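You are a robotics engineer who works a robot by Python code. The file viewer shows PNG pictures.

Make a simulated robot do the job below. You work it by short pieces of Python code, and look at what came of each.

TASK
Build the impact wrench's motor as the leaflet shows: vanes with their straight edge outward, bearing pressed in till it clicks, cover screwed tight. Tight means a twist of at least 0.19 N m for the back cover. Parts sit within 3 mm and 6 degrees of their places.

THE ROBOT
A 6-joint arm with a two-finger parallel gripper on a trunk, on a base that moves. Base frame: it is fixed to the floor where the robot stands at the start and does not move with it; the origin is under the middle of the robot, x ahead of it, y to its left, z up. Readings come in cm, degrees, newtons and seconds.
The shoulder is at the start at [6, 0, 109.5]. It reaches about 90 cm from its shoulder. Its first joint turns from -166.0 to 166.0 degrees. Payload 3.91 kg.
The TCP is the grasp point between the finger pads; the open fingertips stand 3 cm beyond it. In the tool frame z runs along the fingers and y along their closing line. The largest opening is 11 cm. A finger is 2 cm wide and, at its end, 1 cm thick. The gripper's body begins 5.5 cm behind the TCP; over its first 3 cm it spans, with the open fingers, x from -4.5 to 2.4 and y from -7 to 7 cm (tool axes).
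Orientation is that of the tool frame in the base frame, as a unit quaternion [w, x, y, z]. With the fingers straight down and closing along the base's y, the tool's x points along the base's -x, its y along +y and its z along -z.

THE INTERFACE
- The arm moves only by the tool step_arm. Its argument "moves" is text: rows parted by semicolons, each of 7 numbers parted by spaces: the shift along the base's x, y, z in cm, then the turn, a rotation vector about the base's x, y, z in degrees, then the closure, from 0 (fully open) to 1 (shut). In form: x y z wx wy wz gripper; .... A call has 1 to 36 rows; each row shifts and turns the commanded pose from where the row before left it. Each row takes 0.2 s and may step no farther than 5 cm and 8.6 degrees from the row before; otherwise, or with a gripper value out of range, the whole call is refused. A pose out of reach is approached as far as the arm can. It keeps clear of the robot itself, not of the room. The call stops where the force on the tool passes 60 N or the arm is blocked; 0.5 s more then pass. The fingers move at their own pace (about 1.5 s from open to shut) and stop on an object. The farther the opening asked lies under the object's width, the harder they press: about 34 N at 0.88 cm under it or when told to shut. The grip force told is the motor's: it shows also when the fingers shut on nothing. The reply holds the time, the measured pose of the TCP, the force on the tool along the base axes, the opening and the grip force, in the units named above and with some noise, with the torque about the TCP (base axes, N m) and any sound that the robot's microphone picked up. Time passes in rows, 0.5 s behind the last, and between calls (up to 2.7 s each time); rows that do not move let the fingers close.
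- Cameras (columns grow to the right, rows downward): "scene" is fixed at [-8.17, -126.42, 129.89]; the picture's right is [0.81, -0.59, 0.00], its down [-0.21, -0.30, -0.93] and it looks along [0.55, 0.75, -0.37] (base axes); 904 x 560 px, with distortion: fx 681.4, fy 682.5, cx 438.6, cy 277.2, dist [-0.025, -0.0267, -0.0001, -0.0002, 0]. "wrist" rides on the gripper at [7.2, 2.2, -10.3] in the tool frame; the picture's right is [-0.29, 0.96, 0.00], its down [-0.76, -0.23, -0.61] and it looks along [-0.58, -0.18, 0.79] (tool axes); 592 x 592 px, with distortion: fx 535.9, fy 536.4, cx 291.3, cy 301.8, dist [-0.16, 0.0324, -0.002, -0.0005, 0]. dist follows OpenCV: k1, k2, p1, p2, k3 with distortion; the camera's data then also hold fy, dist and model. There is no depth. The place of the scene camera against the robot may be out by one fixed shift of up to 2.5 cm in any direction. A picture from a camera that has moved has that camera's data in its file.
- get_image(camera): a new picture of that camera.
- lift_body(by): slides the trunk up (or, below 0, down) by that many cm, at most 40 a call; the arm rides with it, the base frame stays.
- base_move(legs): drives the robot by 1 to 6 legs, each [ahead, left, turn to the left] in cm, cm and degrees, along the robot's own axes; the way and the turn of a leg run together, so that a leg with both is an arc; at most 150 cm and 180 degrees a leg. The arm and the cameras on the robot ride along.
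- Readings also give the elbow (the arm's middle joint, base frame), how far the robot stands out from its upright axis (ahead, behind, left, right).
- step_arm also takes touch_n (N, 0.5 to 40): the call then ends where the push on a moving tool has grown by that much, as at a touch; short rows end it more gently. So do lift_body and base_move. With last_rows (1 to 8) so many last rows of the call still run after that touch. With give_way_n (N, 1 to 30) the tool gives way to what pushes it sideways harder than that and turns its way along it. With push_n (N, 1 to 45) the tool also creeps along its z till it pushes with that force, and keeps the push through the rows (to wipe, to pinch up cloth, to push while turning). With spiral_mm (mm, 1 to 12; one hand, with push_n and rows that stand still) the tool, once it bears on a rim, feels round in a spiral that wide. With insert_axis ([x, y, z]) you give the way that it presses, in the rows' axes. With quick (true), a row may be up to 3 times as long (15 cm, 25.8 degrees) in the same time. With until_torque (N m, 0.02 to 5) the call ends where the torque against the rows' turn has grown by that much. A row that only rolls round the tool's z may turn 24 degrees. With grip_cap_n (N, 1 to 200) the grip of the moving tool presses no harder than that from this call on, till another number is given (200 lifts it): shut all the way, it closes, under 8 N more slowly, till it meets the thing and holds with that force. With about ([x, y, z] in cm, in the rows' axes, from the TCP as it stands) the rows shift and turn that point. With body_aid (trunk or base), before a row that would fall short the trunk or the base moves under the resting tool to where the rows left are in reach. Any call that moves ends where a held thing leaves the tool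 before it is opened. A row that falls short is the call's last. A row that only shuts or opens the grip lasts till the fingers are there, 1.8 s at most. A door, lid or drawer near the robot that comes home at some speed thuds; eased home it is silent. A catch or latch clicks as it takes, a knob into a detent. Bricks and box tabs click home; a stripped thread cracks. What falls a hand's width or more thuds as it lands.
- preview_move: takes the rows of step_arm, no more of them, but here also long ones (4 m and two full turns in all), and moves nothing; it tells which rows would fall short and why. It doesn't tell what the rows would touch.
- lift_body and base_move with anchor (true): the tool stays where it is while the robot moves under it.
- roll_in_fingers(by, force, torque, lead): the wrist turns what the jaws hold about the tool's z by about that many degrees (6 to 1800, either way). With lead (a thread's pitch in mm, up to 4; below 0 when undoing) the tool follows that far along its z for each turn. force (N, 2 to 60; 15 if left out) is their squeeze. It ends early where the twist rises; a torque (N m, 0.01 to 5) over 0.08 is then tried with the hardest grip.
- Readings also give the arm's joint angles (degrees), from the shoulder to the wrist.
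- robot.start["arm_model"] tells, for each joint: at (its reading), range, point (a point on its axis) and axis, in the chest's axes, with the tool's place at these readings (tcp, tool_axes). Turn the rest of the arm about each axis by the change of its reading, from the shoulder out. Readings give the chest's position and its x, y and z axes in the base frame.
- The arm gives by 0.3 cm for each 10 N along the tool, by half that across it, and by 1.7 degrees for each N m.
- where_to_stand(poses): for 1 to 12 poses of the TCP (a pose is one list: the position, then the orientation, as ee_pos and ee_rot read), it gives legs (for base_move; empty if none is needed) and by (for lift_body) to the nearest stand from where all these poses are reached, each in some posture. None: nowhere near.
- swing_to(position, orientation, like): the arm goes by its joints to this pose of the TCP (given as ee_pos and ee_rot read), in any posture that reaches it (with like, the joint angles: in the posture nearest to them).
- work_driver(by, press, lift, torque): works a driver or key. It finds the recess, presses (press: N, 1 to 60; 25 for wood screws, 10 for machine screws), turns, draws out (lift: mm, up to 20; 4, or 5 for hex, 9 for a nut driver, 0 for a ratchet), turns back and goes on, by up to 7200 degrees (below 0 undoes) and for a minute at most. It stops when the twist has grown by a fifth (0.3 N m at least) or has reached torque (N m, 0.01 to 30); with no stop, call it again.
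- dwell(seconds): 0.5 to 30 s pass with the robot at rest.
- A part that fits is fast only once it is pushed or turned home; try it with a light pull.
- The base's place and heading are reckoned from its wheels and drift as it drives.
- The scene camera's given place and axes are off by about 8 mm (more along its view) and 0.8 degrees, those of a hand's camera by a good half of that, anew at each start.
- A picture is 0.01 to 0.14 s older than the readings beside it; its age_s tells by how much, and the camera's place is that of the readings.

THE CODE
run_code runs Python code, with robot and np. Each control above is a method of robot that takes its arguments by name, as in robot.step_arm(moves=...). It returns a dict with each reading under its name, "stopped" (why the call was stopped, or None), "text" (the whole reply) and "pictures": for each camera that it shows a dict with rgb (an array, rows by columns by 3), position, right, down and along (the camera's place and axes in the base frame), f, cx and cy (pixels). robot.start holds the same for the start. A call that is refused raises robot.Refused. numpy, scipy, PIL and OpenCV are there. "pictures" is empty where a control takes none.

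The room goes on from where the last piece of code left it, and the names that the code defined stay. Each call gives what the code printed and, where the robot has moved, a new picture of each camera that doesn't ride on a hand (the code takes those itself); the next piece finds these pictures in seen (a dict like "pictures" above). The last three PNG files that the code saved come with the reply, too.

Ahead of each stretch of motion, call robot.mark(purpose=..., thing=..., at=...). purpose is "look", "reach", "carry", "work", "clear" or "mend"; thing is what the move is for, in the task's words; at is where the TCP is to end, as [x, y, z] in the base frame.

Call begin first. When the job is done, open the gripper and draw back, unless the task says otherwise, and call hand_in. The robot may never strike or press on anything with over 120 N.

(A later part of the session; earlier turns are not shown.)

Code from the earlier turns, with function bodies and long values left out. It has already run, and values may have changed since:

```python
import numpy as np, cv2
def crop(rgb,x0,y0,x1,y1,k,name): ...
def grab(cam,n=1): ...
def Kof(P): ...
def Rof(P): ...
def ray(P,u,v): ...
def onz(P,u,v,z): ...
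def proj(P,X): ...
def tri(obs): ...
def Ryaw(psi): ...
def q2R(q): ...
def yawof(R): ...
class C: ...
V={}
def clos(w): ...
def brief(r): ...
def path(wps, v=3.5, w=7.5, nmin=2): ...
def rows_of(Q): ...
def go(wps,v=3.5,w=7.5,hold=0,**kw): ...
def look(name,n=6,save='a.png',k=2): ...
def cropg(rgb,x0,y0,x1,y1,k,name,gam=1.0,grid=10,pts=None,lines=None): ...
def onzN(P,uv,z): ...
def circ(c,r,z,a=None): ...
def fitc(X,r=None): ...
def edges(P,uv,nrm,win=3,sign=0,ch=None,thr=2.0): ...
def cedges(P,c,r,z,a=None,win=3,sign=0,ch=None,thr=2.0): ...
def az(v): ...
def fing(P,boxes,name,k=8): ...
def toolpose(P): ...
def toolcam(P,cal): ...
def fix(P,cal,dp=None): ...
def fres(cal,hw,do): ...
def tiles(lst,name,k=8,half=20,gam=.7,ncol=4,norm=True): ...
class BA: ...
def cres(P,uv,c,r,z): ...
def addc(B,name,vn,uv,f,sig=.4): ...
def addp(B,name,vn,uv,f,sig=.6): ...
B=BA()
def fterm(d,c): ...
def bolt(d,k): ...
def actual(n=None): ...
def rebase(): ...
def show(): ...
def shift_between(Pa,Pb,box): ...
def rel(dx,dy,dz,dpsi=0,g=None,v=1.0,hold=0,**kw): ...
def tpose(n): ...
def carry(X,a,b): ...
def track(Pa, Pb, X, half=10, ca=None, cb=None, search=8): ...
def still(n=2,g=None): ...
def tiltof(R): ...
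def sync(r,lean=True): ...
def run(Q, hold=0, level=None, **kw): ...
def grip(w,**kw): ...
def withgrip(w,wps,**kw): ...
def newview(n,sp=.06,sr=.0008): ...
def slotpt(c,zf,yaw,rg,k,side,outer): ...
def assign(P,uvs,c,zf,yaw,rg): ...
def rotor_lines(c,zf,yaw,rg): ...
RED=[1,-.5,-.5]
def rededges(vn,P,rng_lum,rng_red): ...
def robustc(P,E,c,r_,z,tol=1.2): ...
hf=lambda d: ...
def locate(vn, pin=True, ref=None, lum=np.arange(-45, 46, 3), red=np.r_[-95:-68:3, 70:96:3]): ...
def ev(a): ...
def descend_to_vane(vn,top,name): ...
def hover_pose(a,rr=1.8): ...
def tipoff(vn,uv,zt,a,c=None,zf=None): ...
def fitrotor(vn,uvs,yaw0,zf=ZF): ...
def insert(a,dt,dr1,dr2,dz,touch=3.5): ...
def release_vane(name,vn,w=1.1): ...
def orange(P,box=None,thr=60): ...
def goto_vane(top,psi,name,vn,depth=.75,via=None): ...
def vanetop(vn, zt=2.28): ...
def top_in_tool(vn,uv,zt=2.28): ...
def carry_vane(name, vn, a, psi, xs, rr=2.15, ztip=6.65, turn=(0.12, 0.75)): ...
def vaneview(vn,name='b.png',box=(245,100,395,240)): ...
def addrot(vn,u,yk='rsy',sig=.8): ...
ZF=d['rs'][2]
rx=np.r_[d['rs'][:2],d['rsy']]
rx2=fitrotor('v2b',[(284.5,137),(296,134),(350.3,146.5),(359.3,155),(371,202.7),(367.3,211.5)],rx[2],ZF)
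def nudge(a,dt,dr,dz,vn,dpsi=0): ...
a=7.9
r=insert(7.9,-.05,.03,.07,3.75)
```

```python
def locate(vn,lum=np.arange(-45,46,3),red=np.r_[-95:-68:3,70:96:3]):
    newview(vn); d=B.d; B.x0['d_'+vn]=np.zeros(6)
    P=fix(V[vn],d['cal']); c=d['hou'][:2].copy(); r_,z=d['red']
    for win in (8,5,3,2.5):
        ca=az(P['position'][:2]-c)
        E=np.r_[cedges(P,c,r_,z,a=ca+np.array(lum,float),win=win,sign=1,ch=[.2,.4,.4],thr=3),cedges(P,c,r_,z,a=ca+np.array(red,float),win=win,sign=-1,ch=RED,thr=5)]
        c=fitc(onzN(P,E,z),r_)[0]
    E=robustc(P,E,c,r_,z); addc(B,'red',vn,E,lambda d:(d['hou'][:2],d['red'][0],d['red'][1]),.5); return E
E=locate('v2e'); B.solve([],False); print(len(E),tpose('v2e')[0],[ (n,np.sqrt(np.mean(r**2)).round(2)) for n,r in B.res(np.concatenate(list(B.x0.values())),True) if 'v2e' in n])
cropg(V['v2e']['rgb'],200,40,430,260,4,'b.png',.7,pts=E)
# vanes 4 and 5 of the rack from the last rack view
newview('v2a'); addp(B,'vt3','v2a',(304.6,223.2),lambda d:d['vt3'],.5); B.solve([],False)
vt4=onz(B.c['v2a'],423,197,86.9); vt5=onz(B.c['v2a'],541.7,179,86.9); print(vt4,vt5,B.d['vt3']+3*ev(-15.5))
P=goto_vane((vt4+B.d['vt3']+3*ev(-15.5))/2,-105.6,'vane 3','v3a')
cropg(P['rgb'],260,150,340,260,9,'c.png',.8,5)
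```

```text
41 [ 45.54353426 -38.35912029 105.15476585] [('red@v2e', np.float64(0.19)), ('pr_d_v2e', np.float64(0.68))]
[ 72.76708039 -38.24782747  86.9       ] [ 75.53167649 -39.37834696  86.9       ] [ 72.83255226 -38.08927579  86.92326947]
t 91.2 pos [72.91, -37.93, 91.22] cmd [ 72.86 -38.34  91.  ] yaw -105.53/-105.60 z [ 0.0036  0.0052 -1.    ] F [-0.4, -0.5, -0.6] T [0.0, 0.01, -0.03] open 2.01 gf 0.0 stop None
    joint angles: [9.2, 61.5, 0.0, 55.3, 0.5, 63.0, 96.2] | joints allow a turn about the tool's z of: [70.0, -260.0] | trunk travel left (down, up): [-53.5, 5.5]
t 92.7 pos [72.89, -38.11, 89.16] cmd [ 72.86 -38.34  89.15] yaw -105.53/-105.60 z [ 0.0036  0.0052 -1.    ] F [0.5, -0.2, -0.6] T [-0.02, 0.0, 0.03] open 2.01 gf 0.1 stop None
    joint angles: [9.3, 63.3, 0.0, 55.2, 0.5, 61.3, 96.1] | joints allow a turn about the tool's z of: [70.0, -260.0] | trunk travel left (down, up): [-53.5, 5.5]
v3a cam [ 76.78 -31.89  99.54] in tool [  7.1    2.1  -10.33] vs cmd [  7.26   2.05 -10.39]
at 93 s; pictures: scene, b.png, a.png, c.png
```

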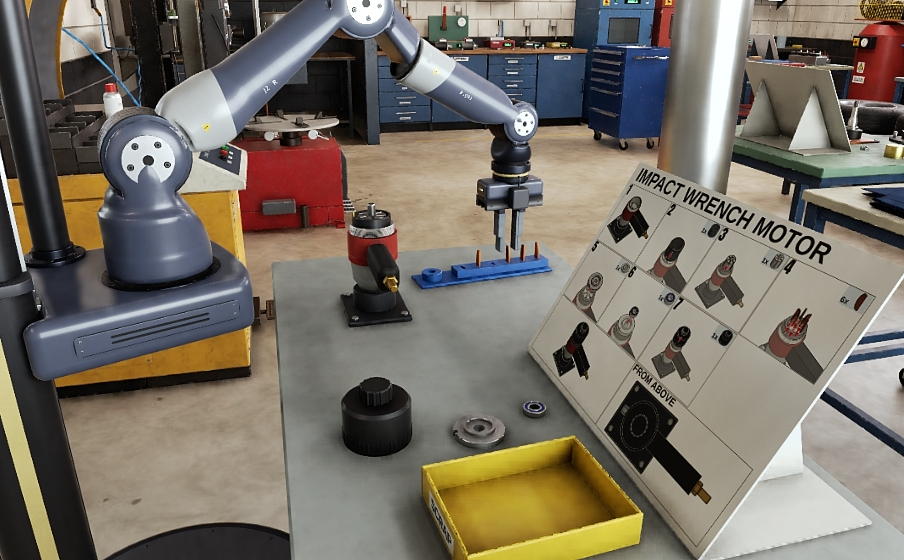

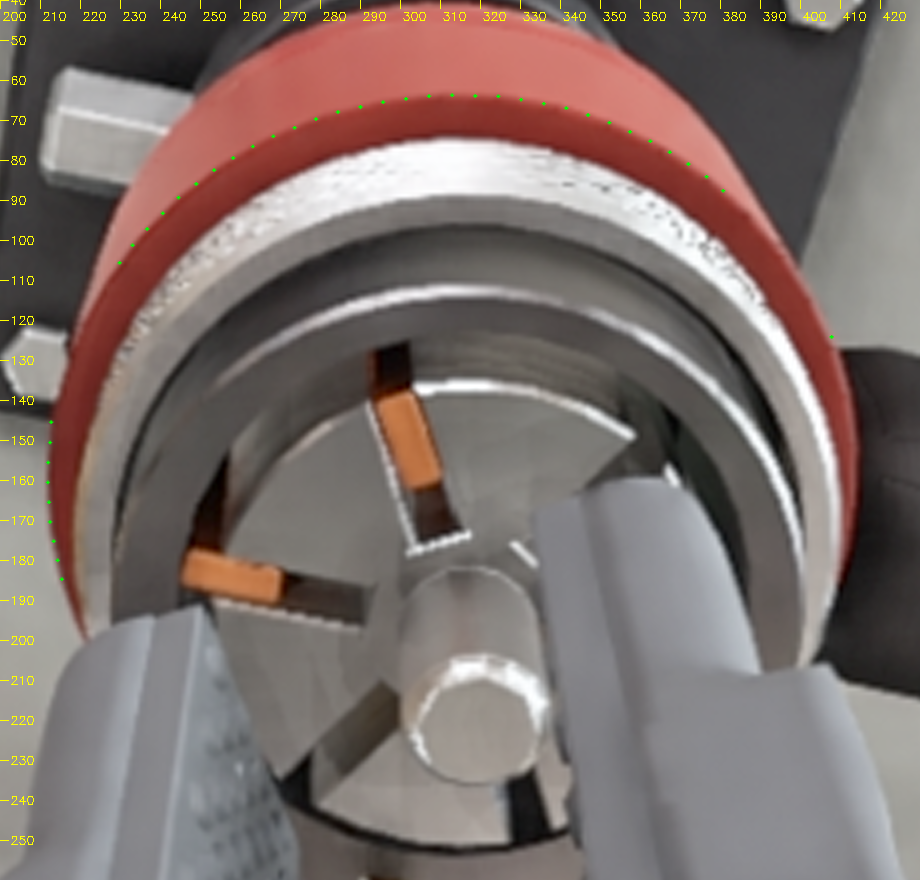

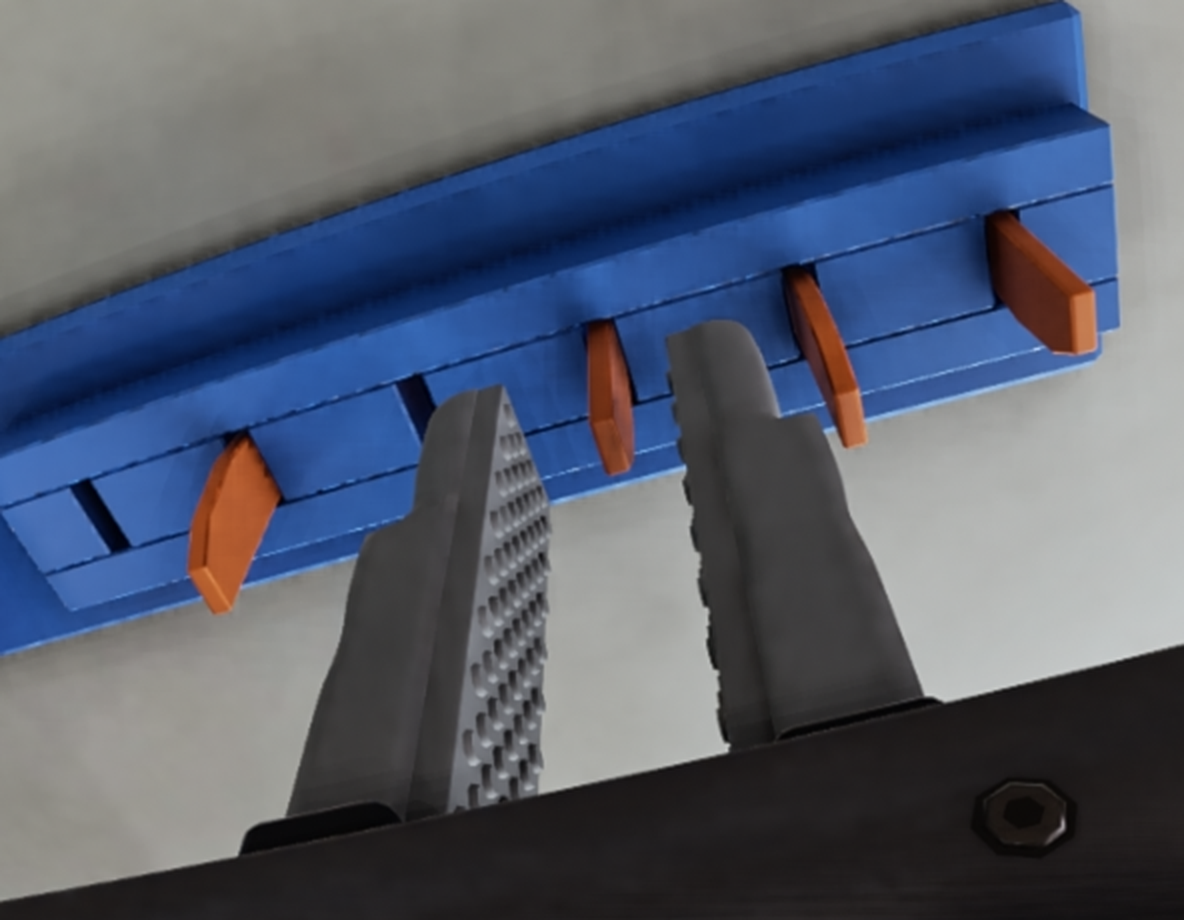

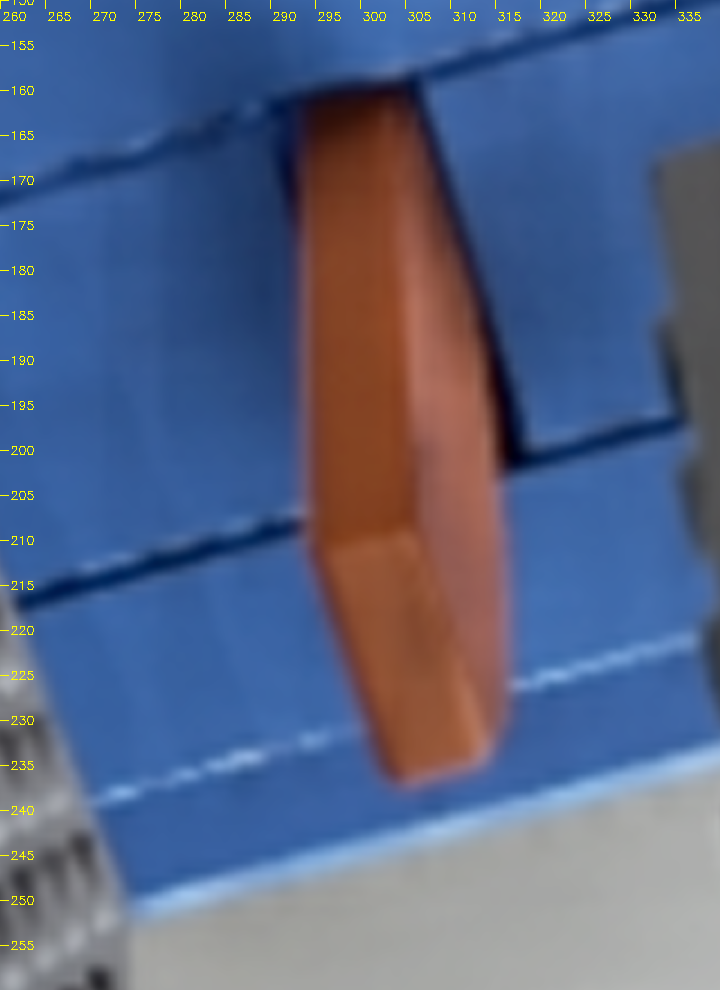

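```python
def robustc(P,E,c,r_,z,tol=1.2):
    cc,rr,e=fitc(onzN(P,E,z)); res=cres(P,E,cc,rr,z); return E[np.abs(res-np.median(res))<tol]
def locate(vn,lum=np.arange(-45,46,3),red=np.r_[-95:-68:3,70:96:3]):
    newview(vn); d=B.d; B.x0['d_'+vn]=np.zeros(6)
    P=fix(V[vn],d['cal']); c=d['hou'][:2].copy(); r_,z=d['red']
    for it,win in enumerate((8,5,3,2.5)):
        ca=az(P['position'][:2]-c)
        E=np.r_[cedges(P,c,r_,z,a=ca+np.array(lum,float),win=win,sign=1,ch=[.2,.4,.4],thr=3),cedges(P,c,r_,z,a=ca+np.array(red,float),win=win,sign=-1,ch=RED,thr=5)]
        c,r_,_=fitc(onzN(P,E,z),r_ if it==0 else None)
    E=robustc(P,E,c,r_,z); addc(B,'red',vn,E,lambda d:(d['hou'][:2],d['red'][0],d['red'][1]),.4); return E
E=locate('v2e'); B.solve([],False); print(len(E),tpose('v2e')[0])
newview('v3a'); addp(B,'vt2','v3a',(106.5,295),lambda d:d['vt2'],1); addp(B,'vt4','v3a',(304.5,223),lambda d:d['vt3']+3*ev(-15.5),.5); B.solve([],False)
vt5=onz(B.c['v3a'],426,212.5,86.9); vt6=onz(B.c['v3a'],541.3,162,86.9); print(vt5,vt6,B.d['vt2']+9*ev(-15.5),B.d['vt3']+9*ev(-15.5))
t=top_in_tool('v3a',(304.5,223))
OFFH=np.array([0,.13,-.05])
P=carry_vane('vane 3','v3b',rx[2]+120,rx[2]-60,.44,rr=2.1)
vaneview('v3b')
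```

```text
49 [ 45.5238784  -38.34001955 105.0364218 ]
[ 75.54824028 -39.49292627  86.9       ] [ 78.56777417 -39.7550209   86.9       ] [ 75.62462572 -39.40591718  86.85481922] [ 78.62120163 -39.69780222  86.92566071]
vane top in tool [0.06  0.069 2.28 ]
t 93.7 pos [72.91, -38.13, 89.17] cmd [ 72.86 -38.34  89.15] yaw -105.53/-105.60 z [ 0.0024  0.0068 -1.    ] F [-0.4, -0.7, 1.4] T [-0.03, 0.02, -0.01] open 0.19 gf 33.7 stop None
    mean force: [0.11, -0.18, -0.15] | joint angles: [9.3, 63.5, 0.0, 55.0, 0.5, 61.5, 96.1] | joints allow a turn about the tool's z of: [70.0, -260.0] | trunk travel left (down, up): [-53.5, 5.5]
t 95.2 pos [72.89, -38.06, 91.46] cmd [ 72.86 -38.34  91.35] yaw -105.53/-105.60 z [ 0.0024  0.0068 -1.    ] F [0.0, -0.3, 0.0] T [-0.01, 0.02, -0.03] open 0.19 gf 34.5 stop None
    joint angles: [9.3, 61.4, 0.0, 54.8, 0.5, 63.6, 96.1] | joints allow a turn about the tool's z of: [70.0, -260.0] | trunk travel left (down, up): [-53.5, 5.5]
t 99.2 pos [43.03, -37.5, 105.28] cmd [ 42.85 -37.58 105.22] yaw -52.36/-52.14 z [ 9.0e-04  1.8e-03 -1.0e+00] F [-0.6, 0.0, -0.2] T [0.03, -0.01, 0.02] open 0.19 gf 34.2 stop None
    joint angles: [17.0, 9.3, 0.0, 112.2, 0.2, 58.4, 35.3] | joints allow a turn about the tool's z of: [130.0, -200.0] | trunk travel left (down, up): [-53.5, 5.5]
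v3b cam [ 40.21 -30.43 115.47] in tool [  7.33   2.1  -10.18] vs cmd [  7.26   2.3  -10.25]
49 tcp [ 42.842 -37.491 105.238] off [-0.004  0.085  0.018] [ 3.e-03 -5.e-04 -1.e+00] -52.31
at 99 s; pictures: scene, a.png, b.png, c.png
```

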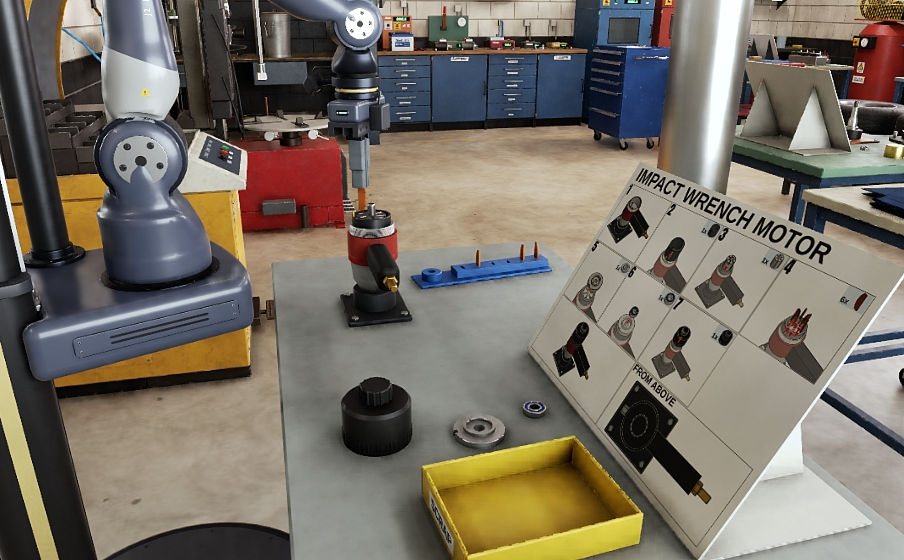

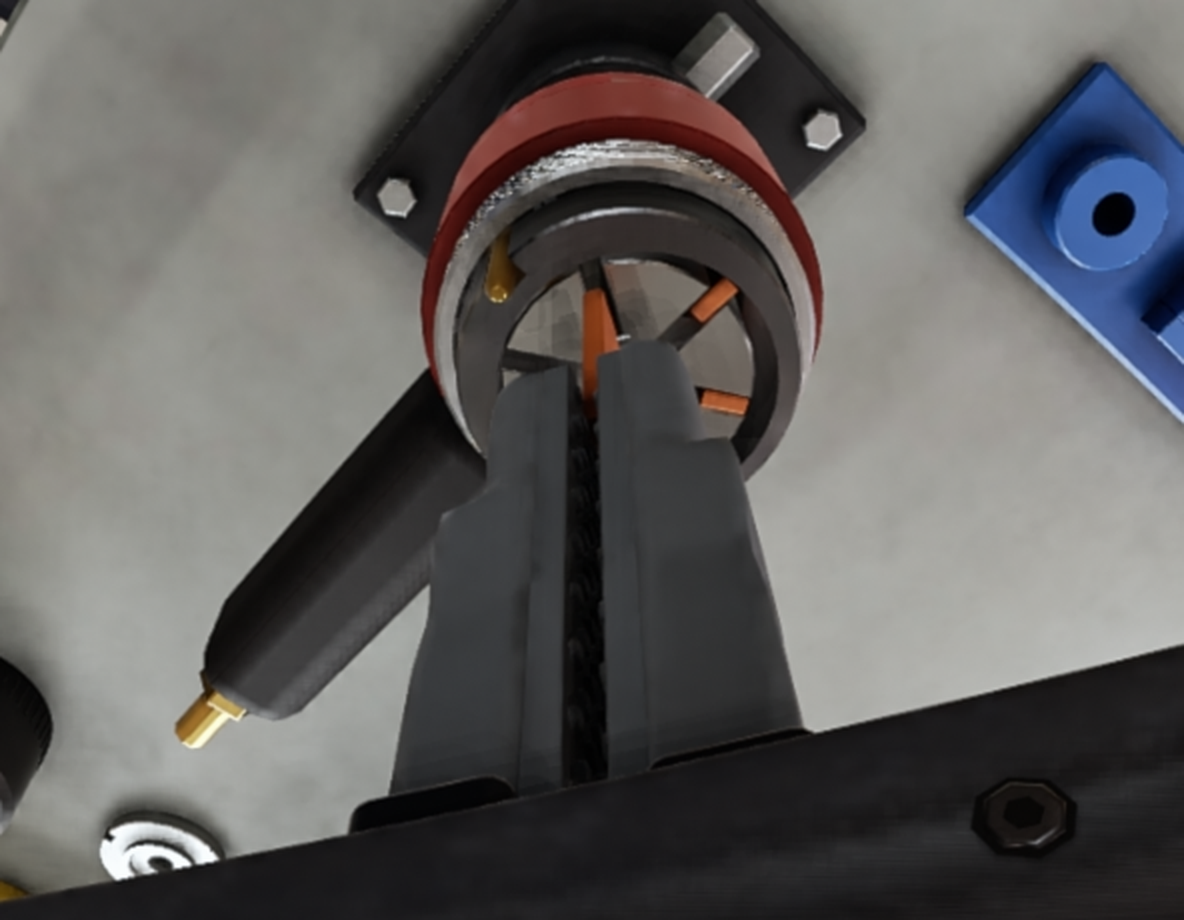

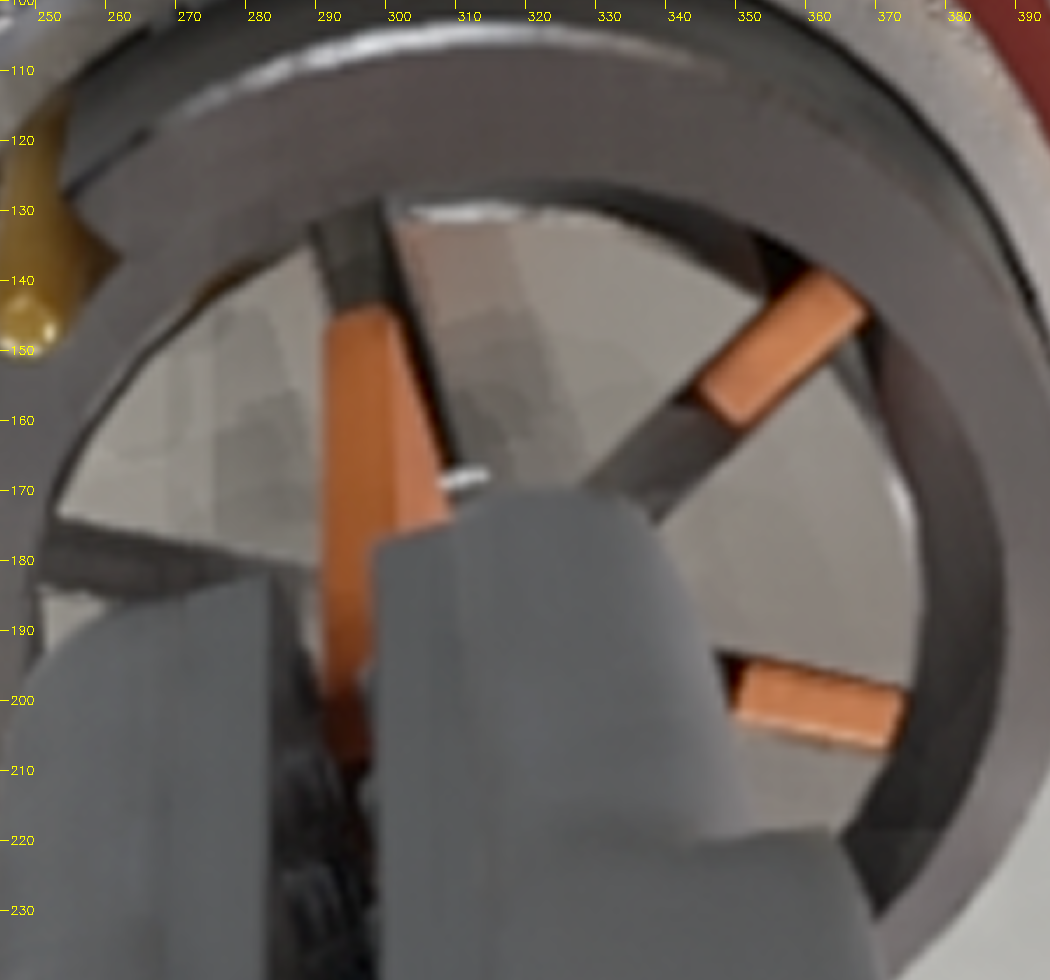

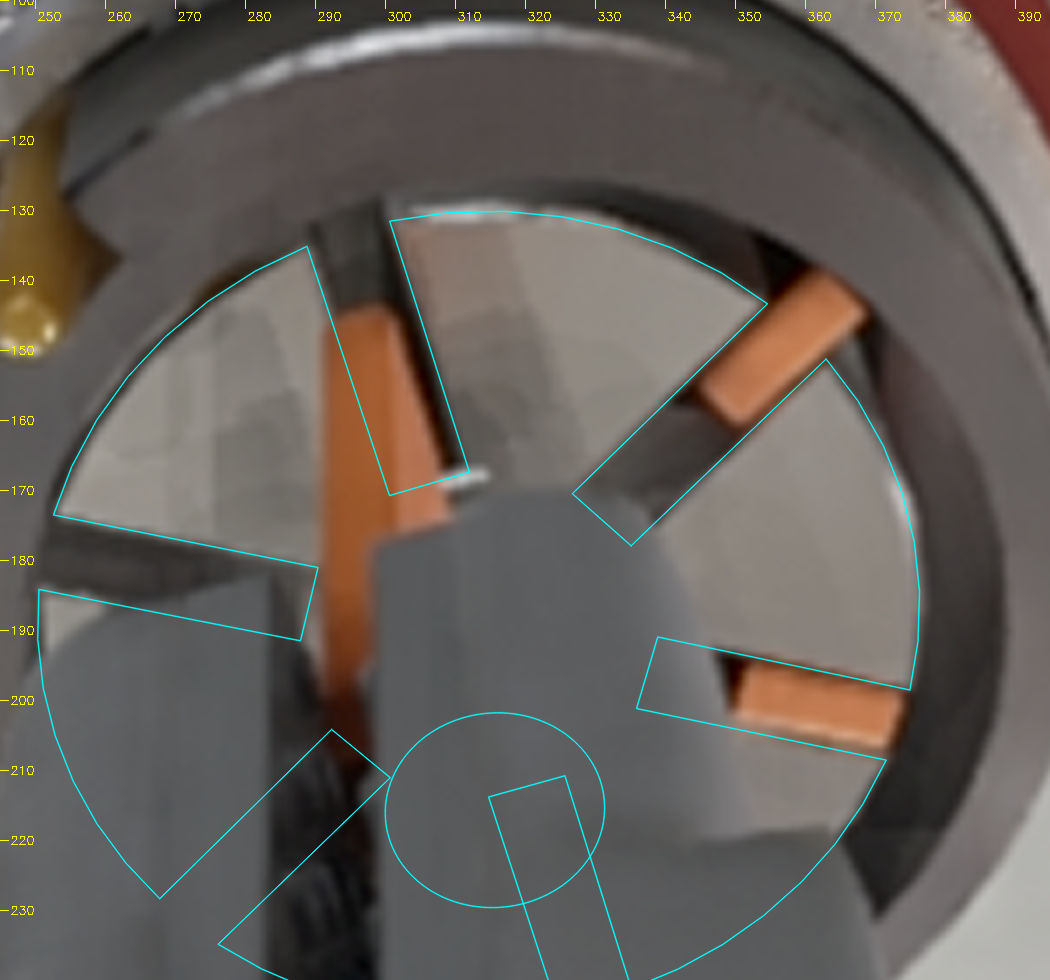

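```python
TIP=[(291.3,146.5),(300.7,143.5)]
rr,tt,X=tipoff('v3b',TIP,6.65,rx[2]+120,rx[:2])
P=B.c['v3b']; print('wall',np.linalg.norm(onz(P,294.5,130,ZF+.1)[:2]-rx[:2]))
print('plate',onz(P,80,432,82.9))
```

```text
tip tool [0.47 0.02 6.65] world [ 42.59  -37.11   98.587] radial 2.082 tangential -0.004 yaw diff -0.17
wall 2.3196927198392556
plate [ 35.30677349 -75.79559653  82.9       ]
at 99 s; pictures: none, as the robot has not moved
```

```python
def insert(a,dt,dr1,dr2,dz,gap=.4,touch=3.5):
    x0=C.p.copy(); ps=C.psi; e=ev(a); t=ev(a+90)
    zs=[.03] if abs(dt)>.02 else []; z=0.03
    while z<dz-.4:
        z+= .16 if gap-.35<z<gap+.2 else .3 if z<gap+.5 else .36; zs.append(z)
    zs+=[(z+dz)/2+.05,dz]
    pts=[x0]+[x0+t*dt+e*(dr1+(dr2-dr1)*np.clip((z-gap-.1)/1.0,0,1))+[0,0,-z] for z in zs]
    return run(np.array([[*p,ps,1] for p in pts]),touch_n=touch)
r=insert(rx[2]+120,0,.03,.13,3.43,gap=.82); P=look('v3c',save='b.png')
if not r['stopped']:
    E=locate('v3c'); B.solve([],False); tipoff('v3c',TIP,6.65,rx[2]+120,rx[:2])
```

```text
t 102.1 pos [42.81, -37.25, 101.84] cmd [ 42.77 -37.47 101.79] yaw -52.36/-52.14 z [ 9.0e-04  1.8e-03 -1.0e+00] F [0.3, 0.5, 0.3] T [0.05, -0.02, -0.02] open 0.19 gf 33.5 stop None
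    joint angles: [16.8, 13.1, 0.0, 115.3, 0.2, 51.4, 35.5] | joints allow a turn about the tool's z of: [130.0, -200.0] | trunk travel left (down, up): [-53.5, 5.5]
v3c cam [ 39.98 -30.26 112.18] in tool [  7.27   2.05 -10.33] vs cmd [  7.4    2.23 -10.39]
tip tool [0.47 0.02 6.65] world [ 42.458 -36.905  95.222] radial 2.325 tangential -0.025 yaw diff -0.21
at 102 s; pictures: scene, b.png
```

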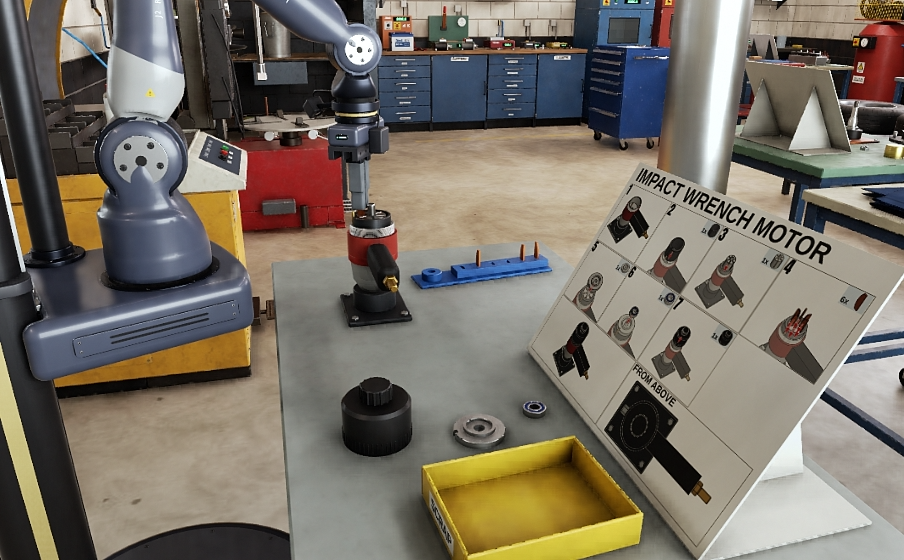

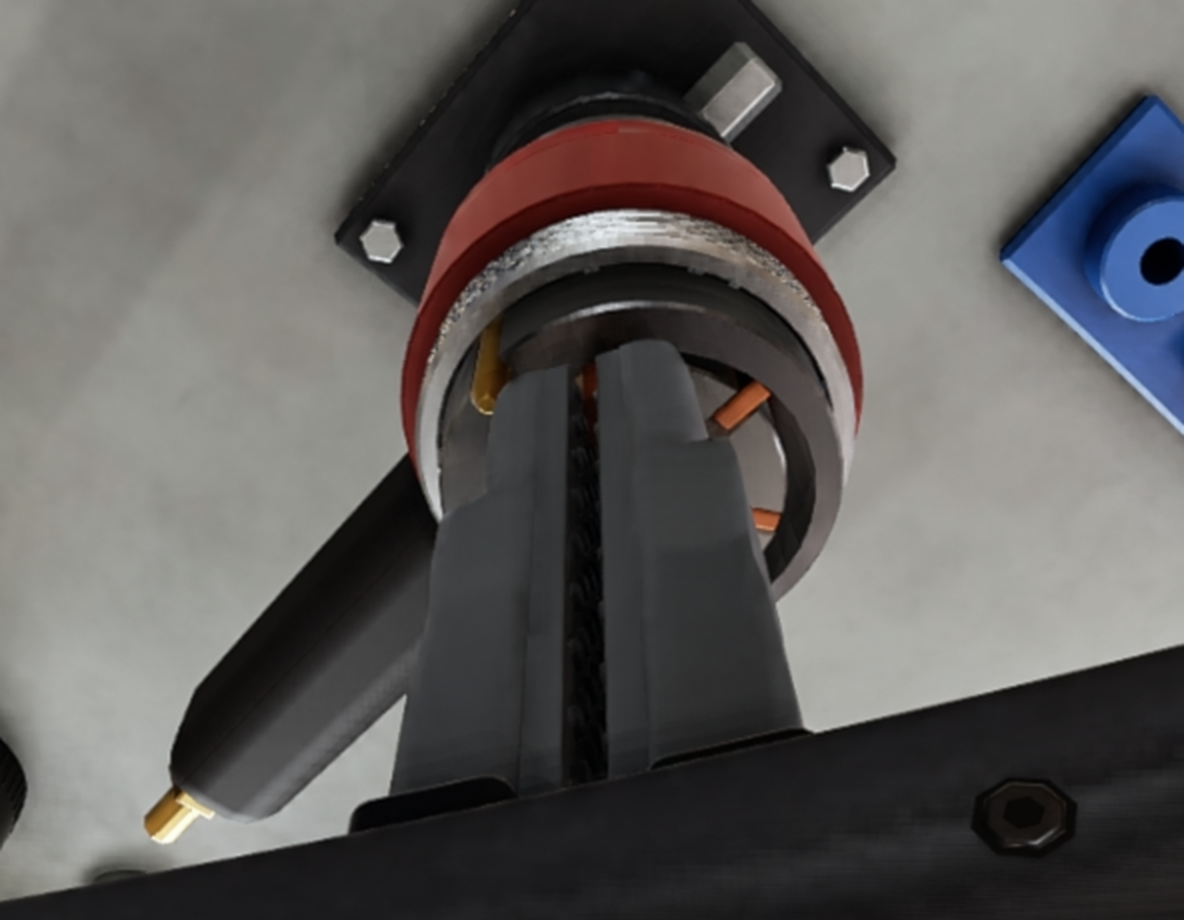

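```python
P=release_vane('vane 3','v3d',w=.9); vaneview('v3d',box=(225,100,385,260))
```

```text
t 103.6 pos [42.84, -37.27, 105.05] cmd [ 42.77 -37.47 105.  ] yaw -52.36/-52.14 z [ 0.  0. -1.] F [-0.7, 0.7, 0.7] T [-0.03, -0.02, 0.01] open 2.02 gf 0.0 stop None
    joint angles: [16.7, 9.3, 0.0, 112.8, 0.1, 57.9, 35.6] | joints allow a turn about the tool's z of: [130.0, -200.0] | trunk travel left (down, up): [-53.5, 5.5]
v3d cam [ 39.92 -30.27 115.34] in tool [  7.33   1.96 -10.29] vs cmd [  7.43   2.17 -10.34]
49 tcp [ 42.672 -37.279 105.032] off [-0.095  0.194  0.032] [ 3.1e-03  2.0e-04 -1.0e+00] -52.32
at 104 s; pictures: scene, a.png, b.png, c.png
```

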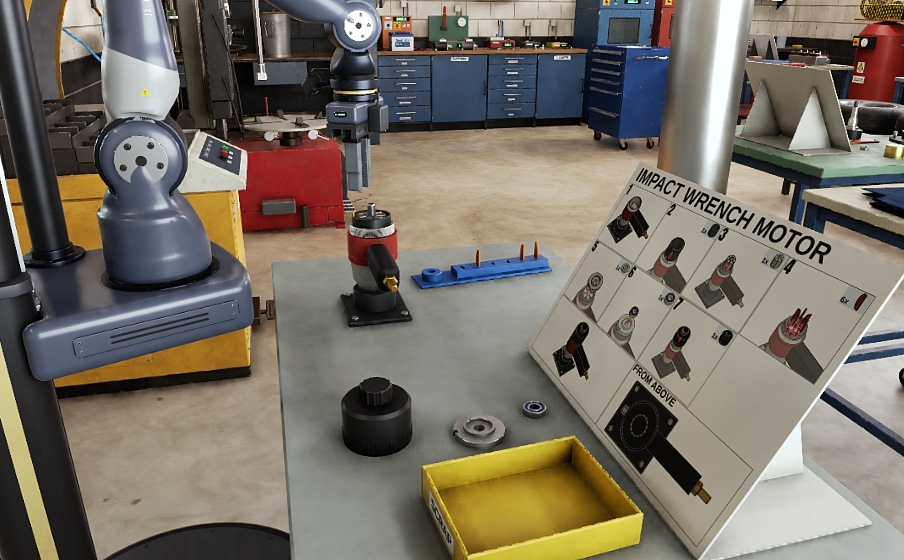

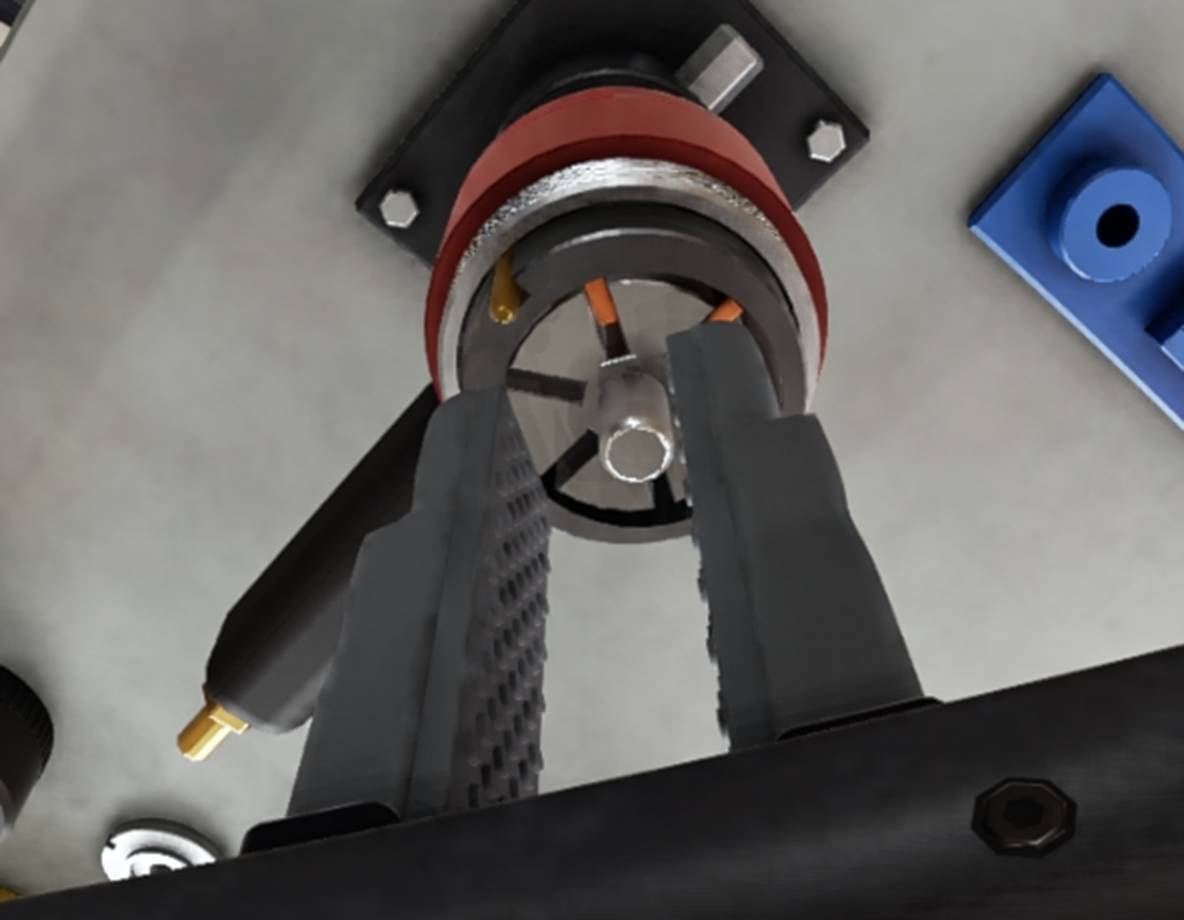

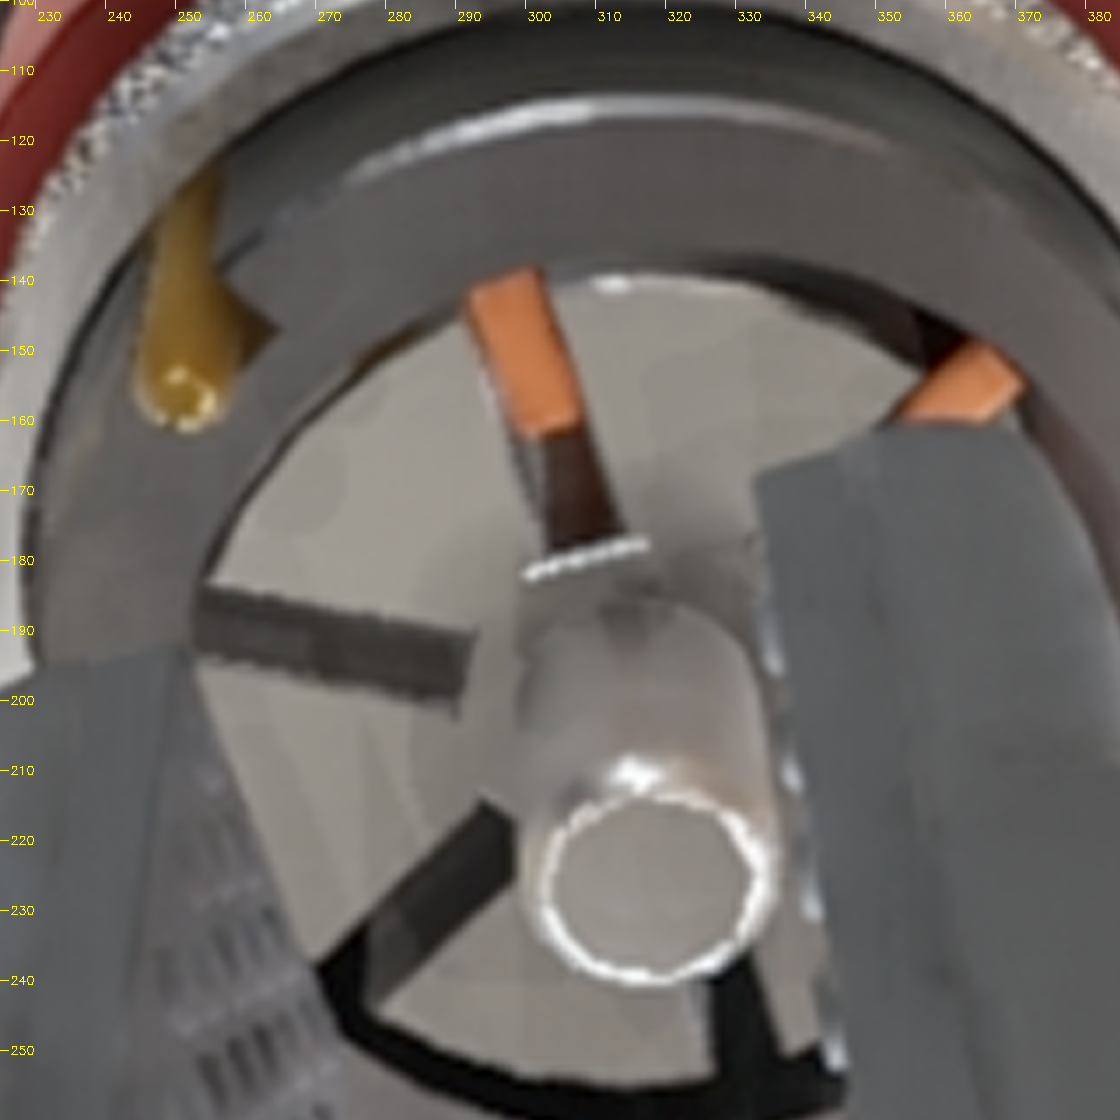

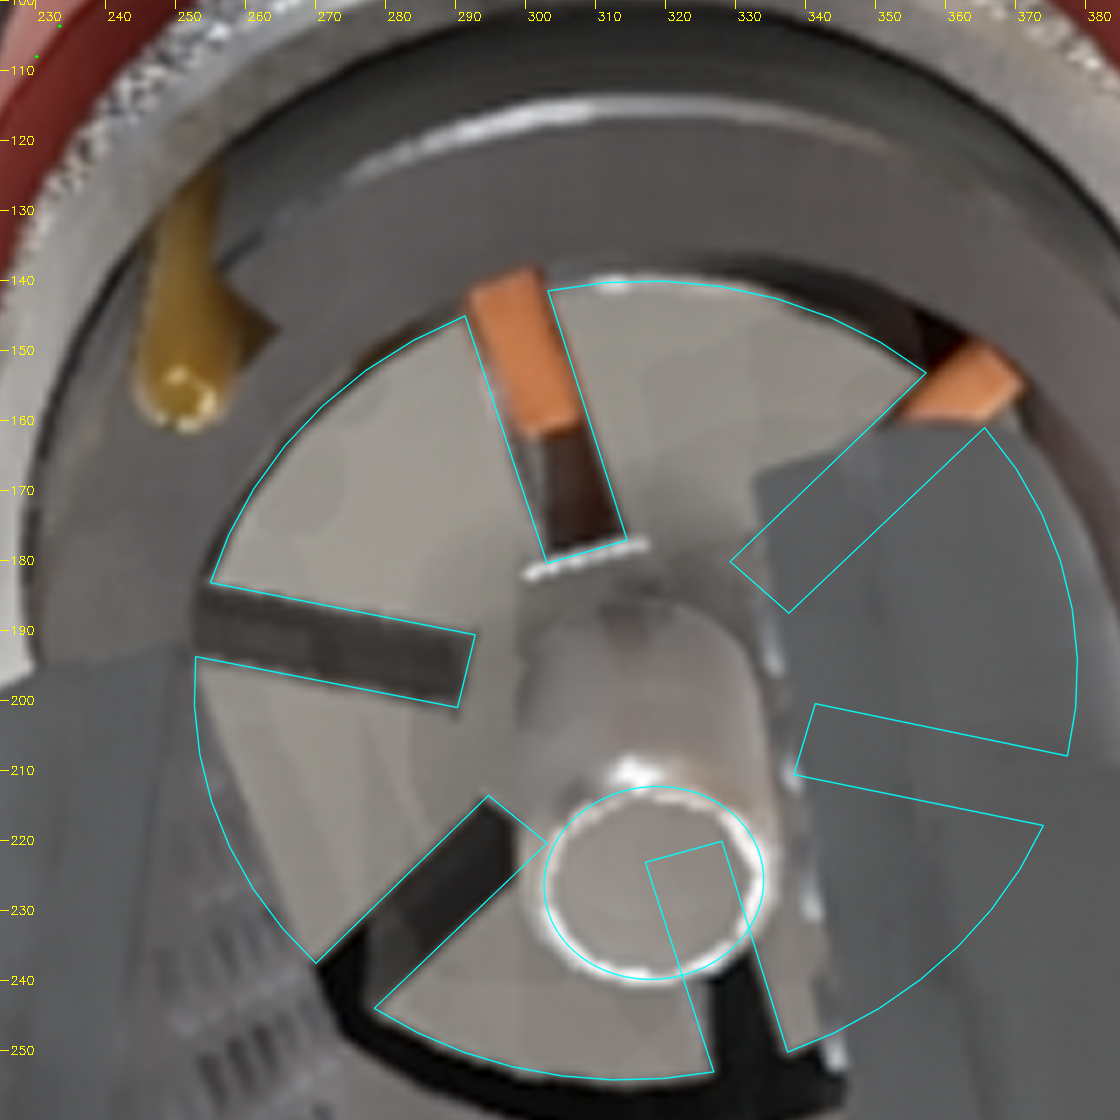

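```python
v6=(vt6+B.d['vt3']+9*ev(-15.5))/2
dl=v6+[0,0,9.1]-C.p
print(robot.preview_move(moves='%.2f %.2f %.2f 0 0 %.1f 0.8; 0 0 -7 0 0 0 0.8'%(*dl,-105.6-C.psi))['text'])
OFFR=np.array([-.11,.13,0])
```

```text
every row is in reach
at 104 s; pictures: scene
```

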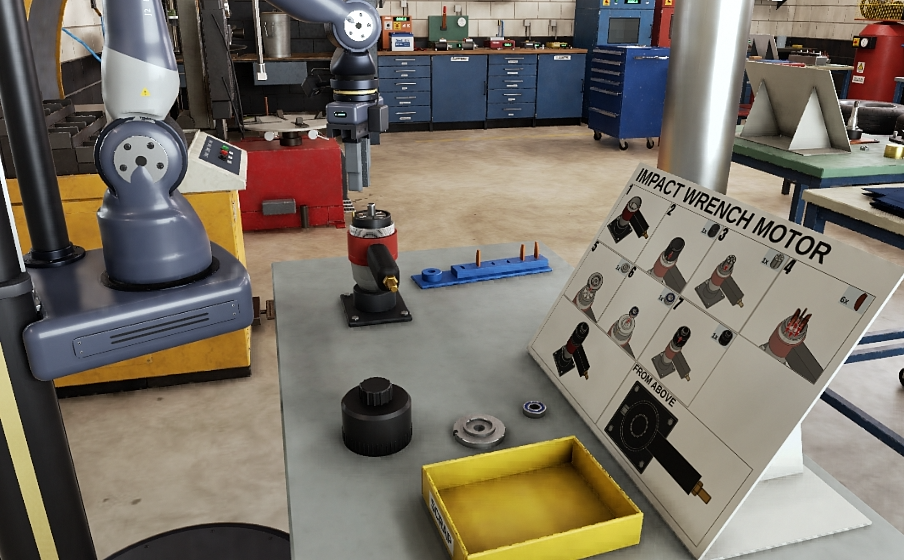

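```python
P=goto_vane(v6,-105.6,'vane 4','v4a')
cropg(P['rgb'],260,150,340,260,9,'c.png',.8,5)
```

```text
t 107.2 pos [78.98, -39.85, 90.75] cmd [ 78.69 -39.91  91.  ] yaw -105.69/-105.60 z [ 2.8e-03 -4.0e-04 -1.0e+00] F [-0.5, -0.1, 1.1] T [0.01, 0.0, 0.0] open 2.02 gf 0.1 stop None
    joint angles: [9.8, 72.6, 0.0, 32.6, 0.2, 74.6, 95.8] | joints allow a turn about the tool's z of: [70.0, -260.0] | trunk travel left (down, up): [-53.5, 5.5]
t 108.6 pos [78.84, -39.91, 89.27] cmd [ 78.69 -39.91  89.15] yaw -105.69/-105.60 z [ 2.8e-03 -4.0e-04 -1.0e+00] F [-0.6, 0.5, 0.2] T [0.0, 0.02, -0.04] open 2.02 gf 0.1 stop None
    joint angles: [9.8, 73.8, 0.0, 33.2, 0.2, 72.8, 95.8] | joints allow a turn about the tool's z of: [70.0, -260.0] | trunk travel left (down, up): [-53.5, 5.5]
v4a cam [ 82.77 -33.49  99.54] in tool [  7.25   2.08 -10.26] vs cmd [  7.28   2.2  -10.39]
at 109 s; pictures: scene, a.png, c.png
```

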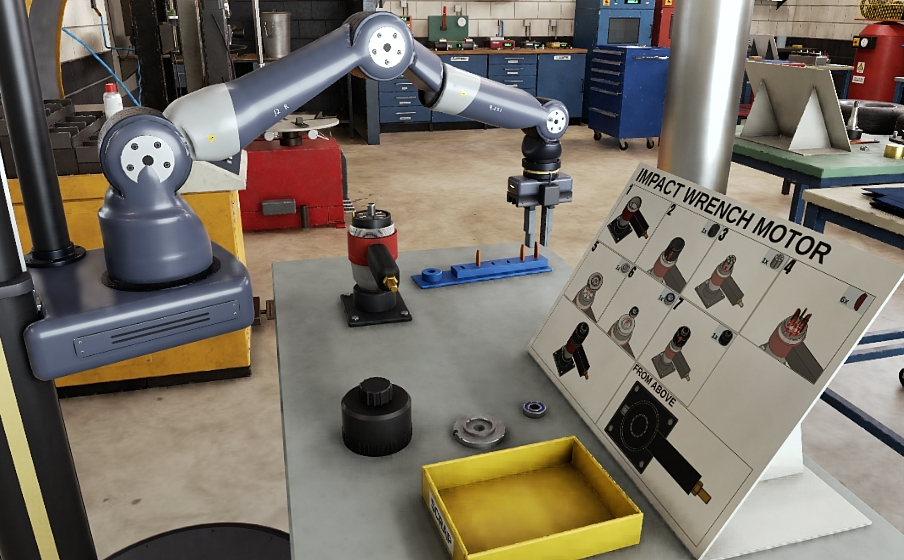

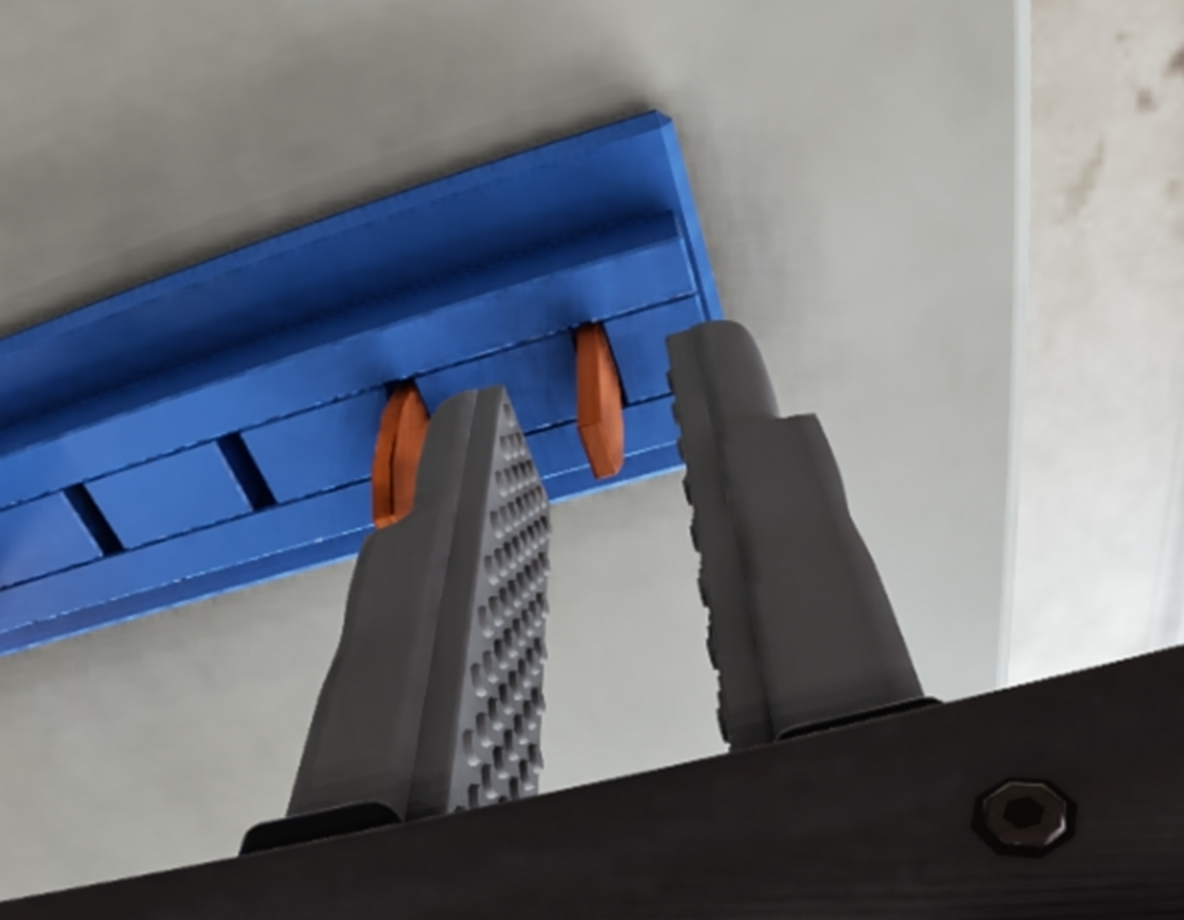

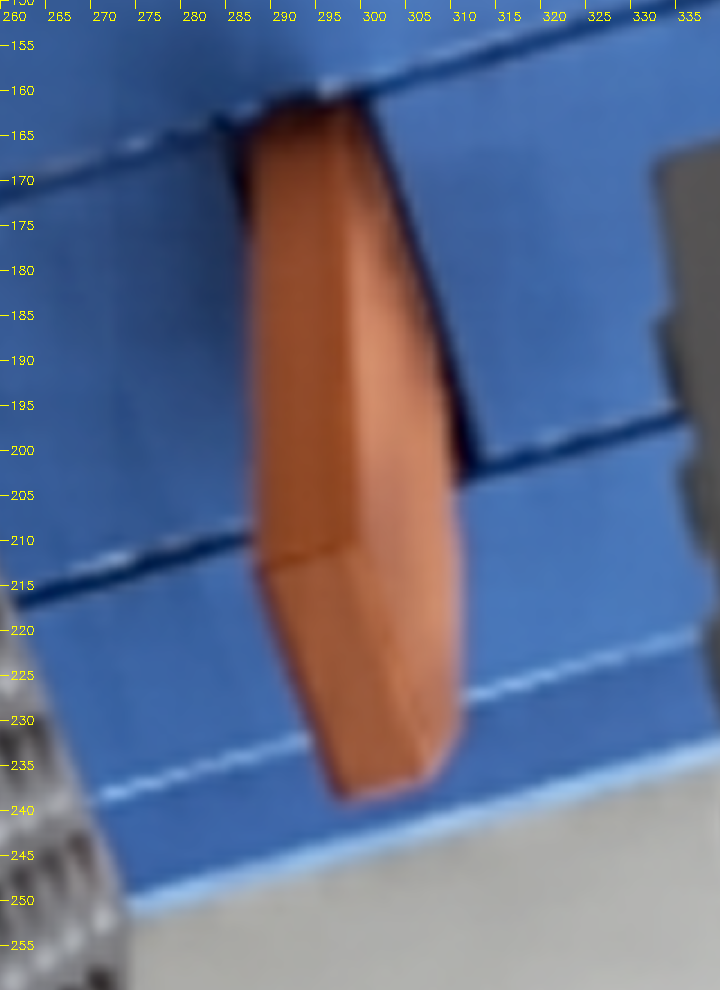

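```python
t=top_in_tool('v4a',(298.3,224.7))
P=carry_vane('vane 4','v4b',rx[2]+180,rx[2],.46,rr=2.1)
vaneview('v4b')
tipoff('v4b',TIP,6.65,rx[2]+180,rx[:2])
```

```text
vane top in tool [ 0.06  -0.093  2.28 ]
t 109.4 pos [78.78, -39.79, 89.24] cmd [ 78.69 -39.91  89.15] yaw -105.69/-105.60 z [ 0.  0. -1.] F [-0.6, 0.3, -0.2] T [0.01, 0.03, -0.01] open 0.19 gf 33.7 stop None
    mean force: [-0.55, -0.06, -0.15] | joint angles: [9.8, 73.9, 0.0, 33.0, 0.2, 73.0, 95.9] | joints allow a turn about the tool's z of: [70.0, -260.0] | trunk travel left (down, up): [-53.5, 5.5]
t 110.9 pos [78.79, -39.66, 91.24] cmd [ 78.69 -39.91  91.35] yaw -105.69/-105.60 z [ 2.8e-03 -4.0e-04 -1.0e+00] F [0.4, -0.2, -0.1] T [0.0, -0.03, -0.02] open 0.19 gf 33.9 stop None
    joint angles: [9.8, 72.1, 0.0, 32.8, 0.1, 74.9, 95.9] | joints allow a turn about the tool's z of: [70.0, -260.0] | trunk travel left (down, up): [-53.5, 5.5]
t 115.5 pos [42.32, -38.88, 105.28] cmd [ 42.24 -39.11 105.22] yaw 7.80/7.86 z [-0.0064  0.0056 -1.    ] F [-0.3, -0.1, -1.4] T [0.01, -0.02, 0.02] open 0.19 gf 33.9 stop None
    joint angles: [20.3, 9.4, 0.0, 112.1, 0.3, 58.9, -28.1] | joints allow a turn about the tool's z of: [200.0, -140.0] | trunk travel left (down, up): [-53.5, 5.5]
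v4b cam [ 34.84 -37.88 115.45] in tool [  7.33   2.07 -10.12] vs cmd [  7.16   2.23 -10.23]
48 tcp [ 42.216 -39.018 105.201] off [-0.024  0.093 -0.02 ] [-0.006   0.0059 -1.    ] 7.83
tip tool [0.47 0.02 6.65] world [ 41.708 -39.023  98.554] radial 2.173 tangential -0.031 yaw diff -0.03
at 116 s; pictures: scene, a.png, b.png, c.png
```

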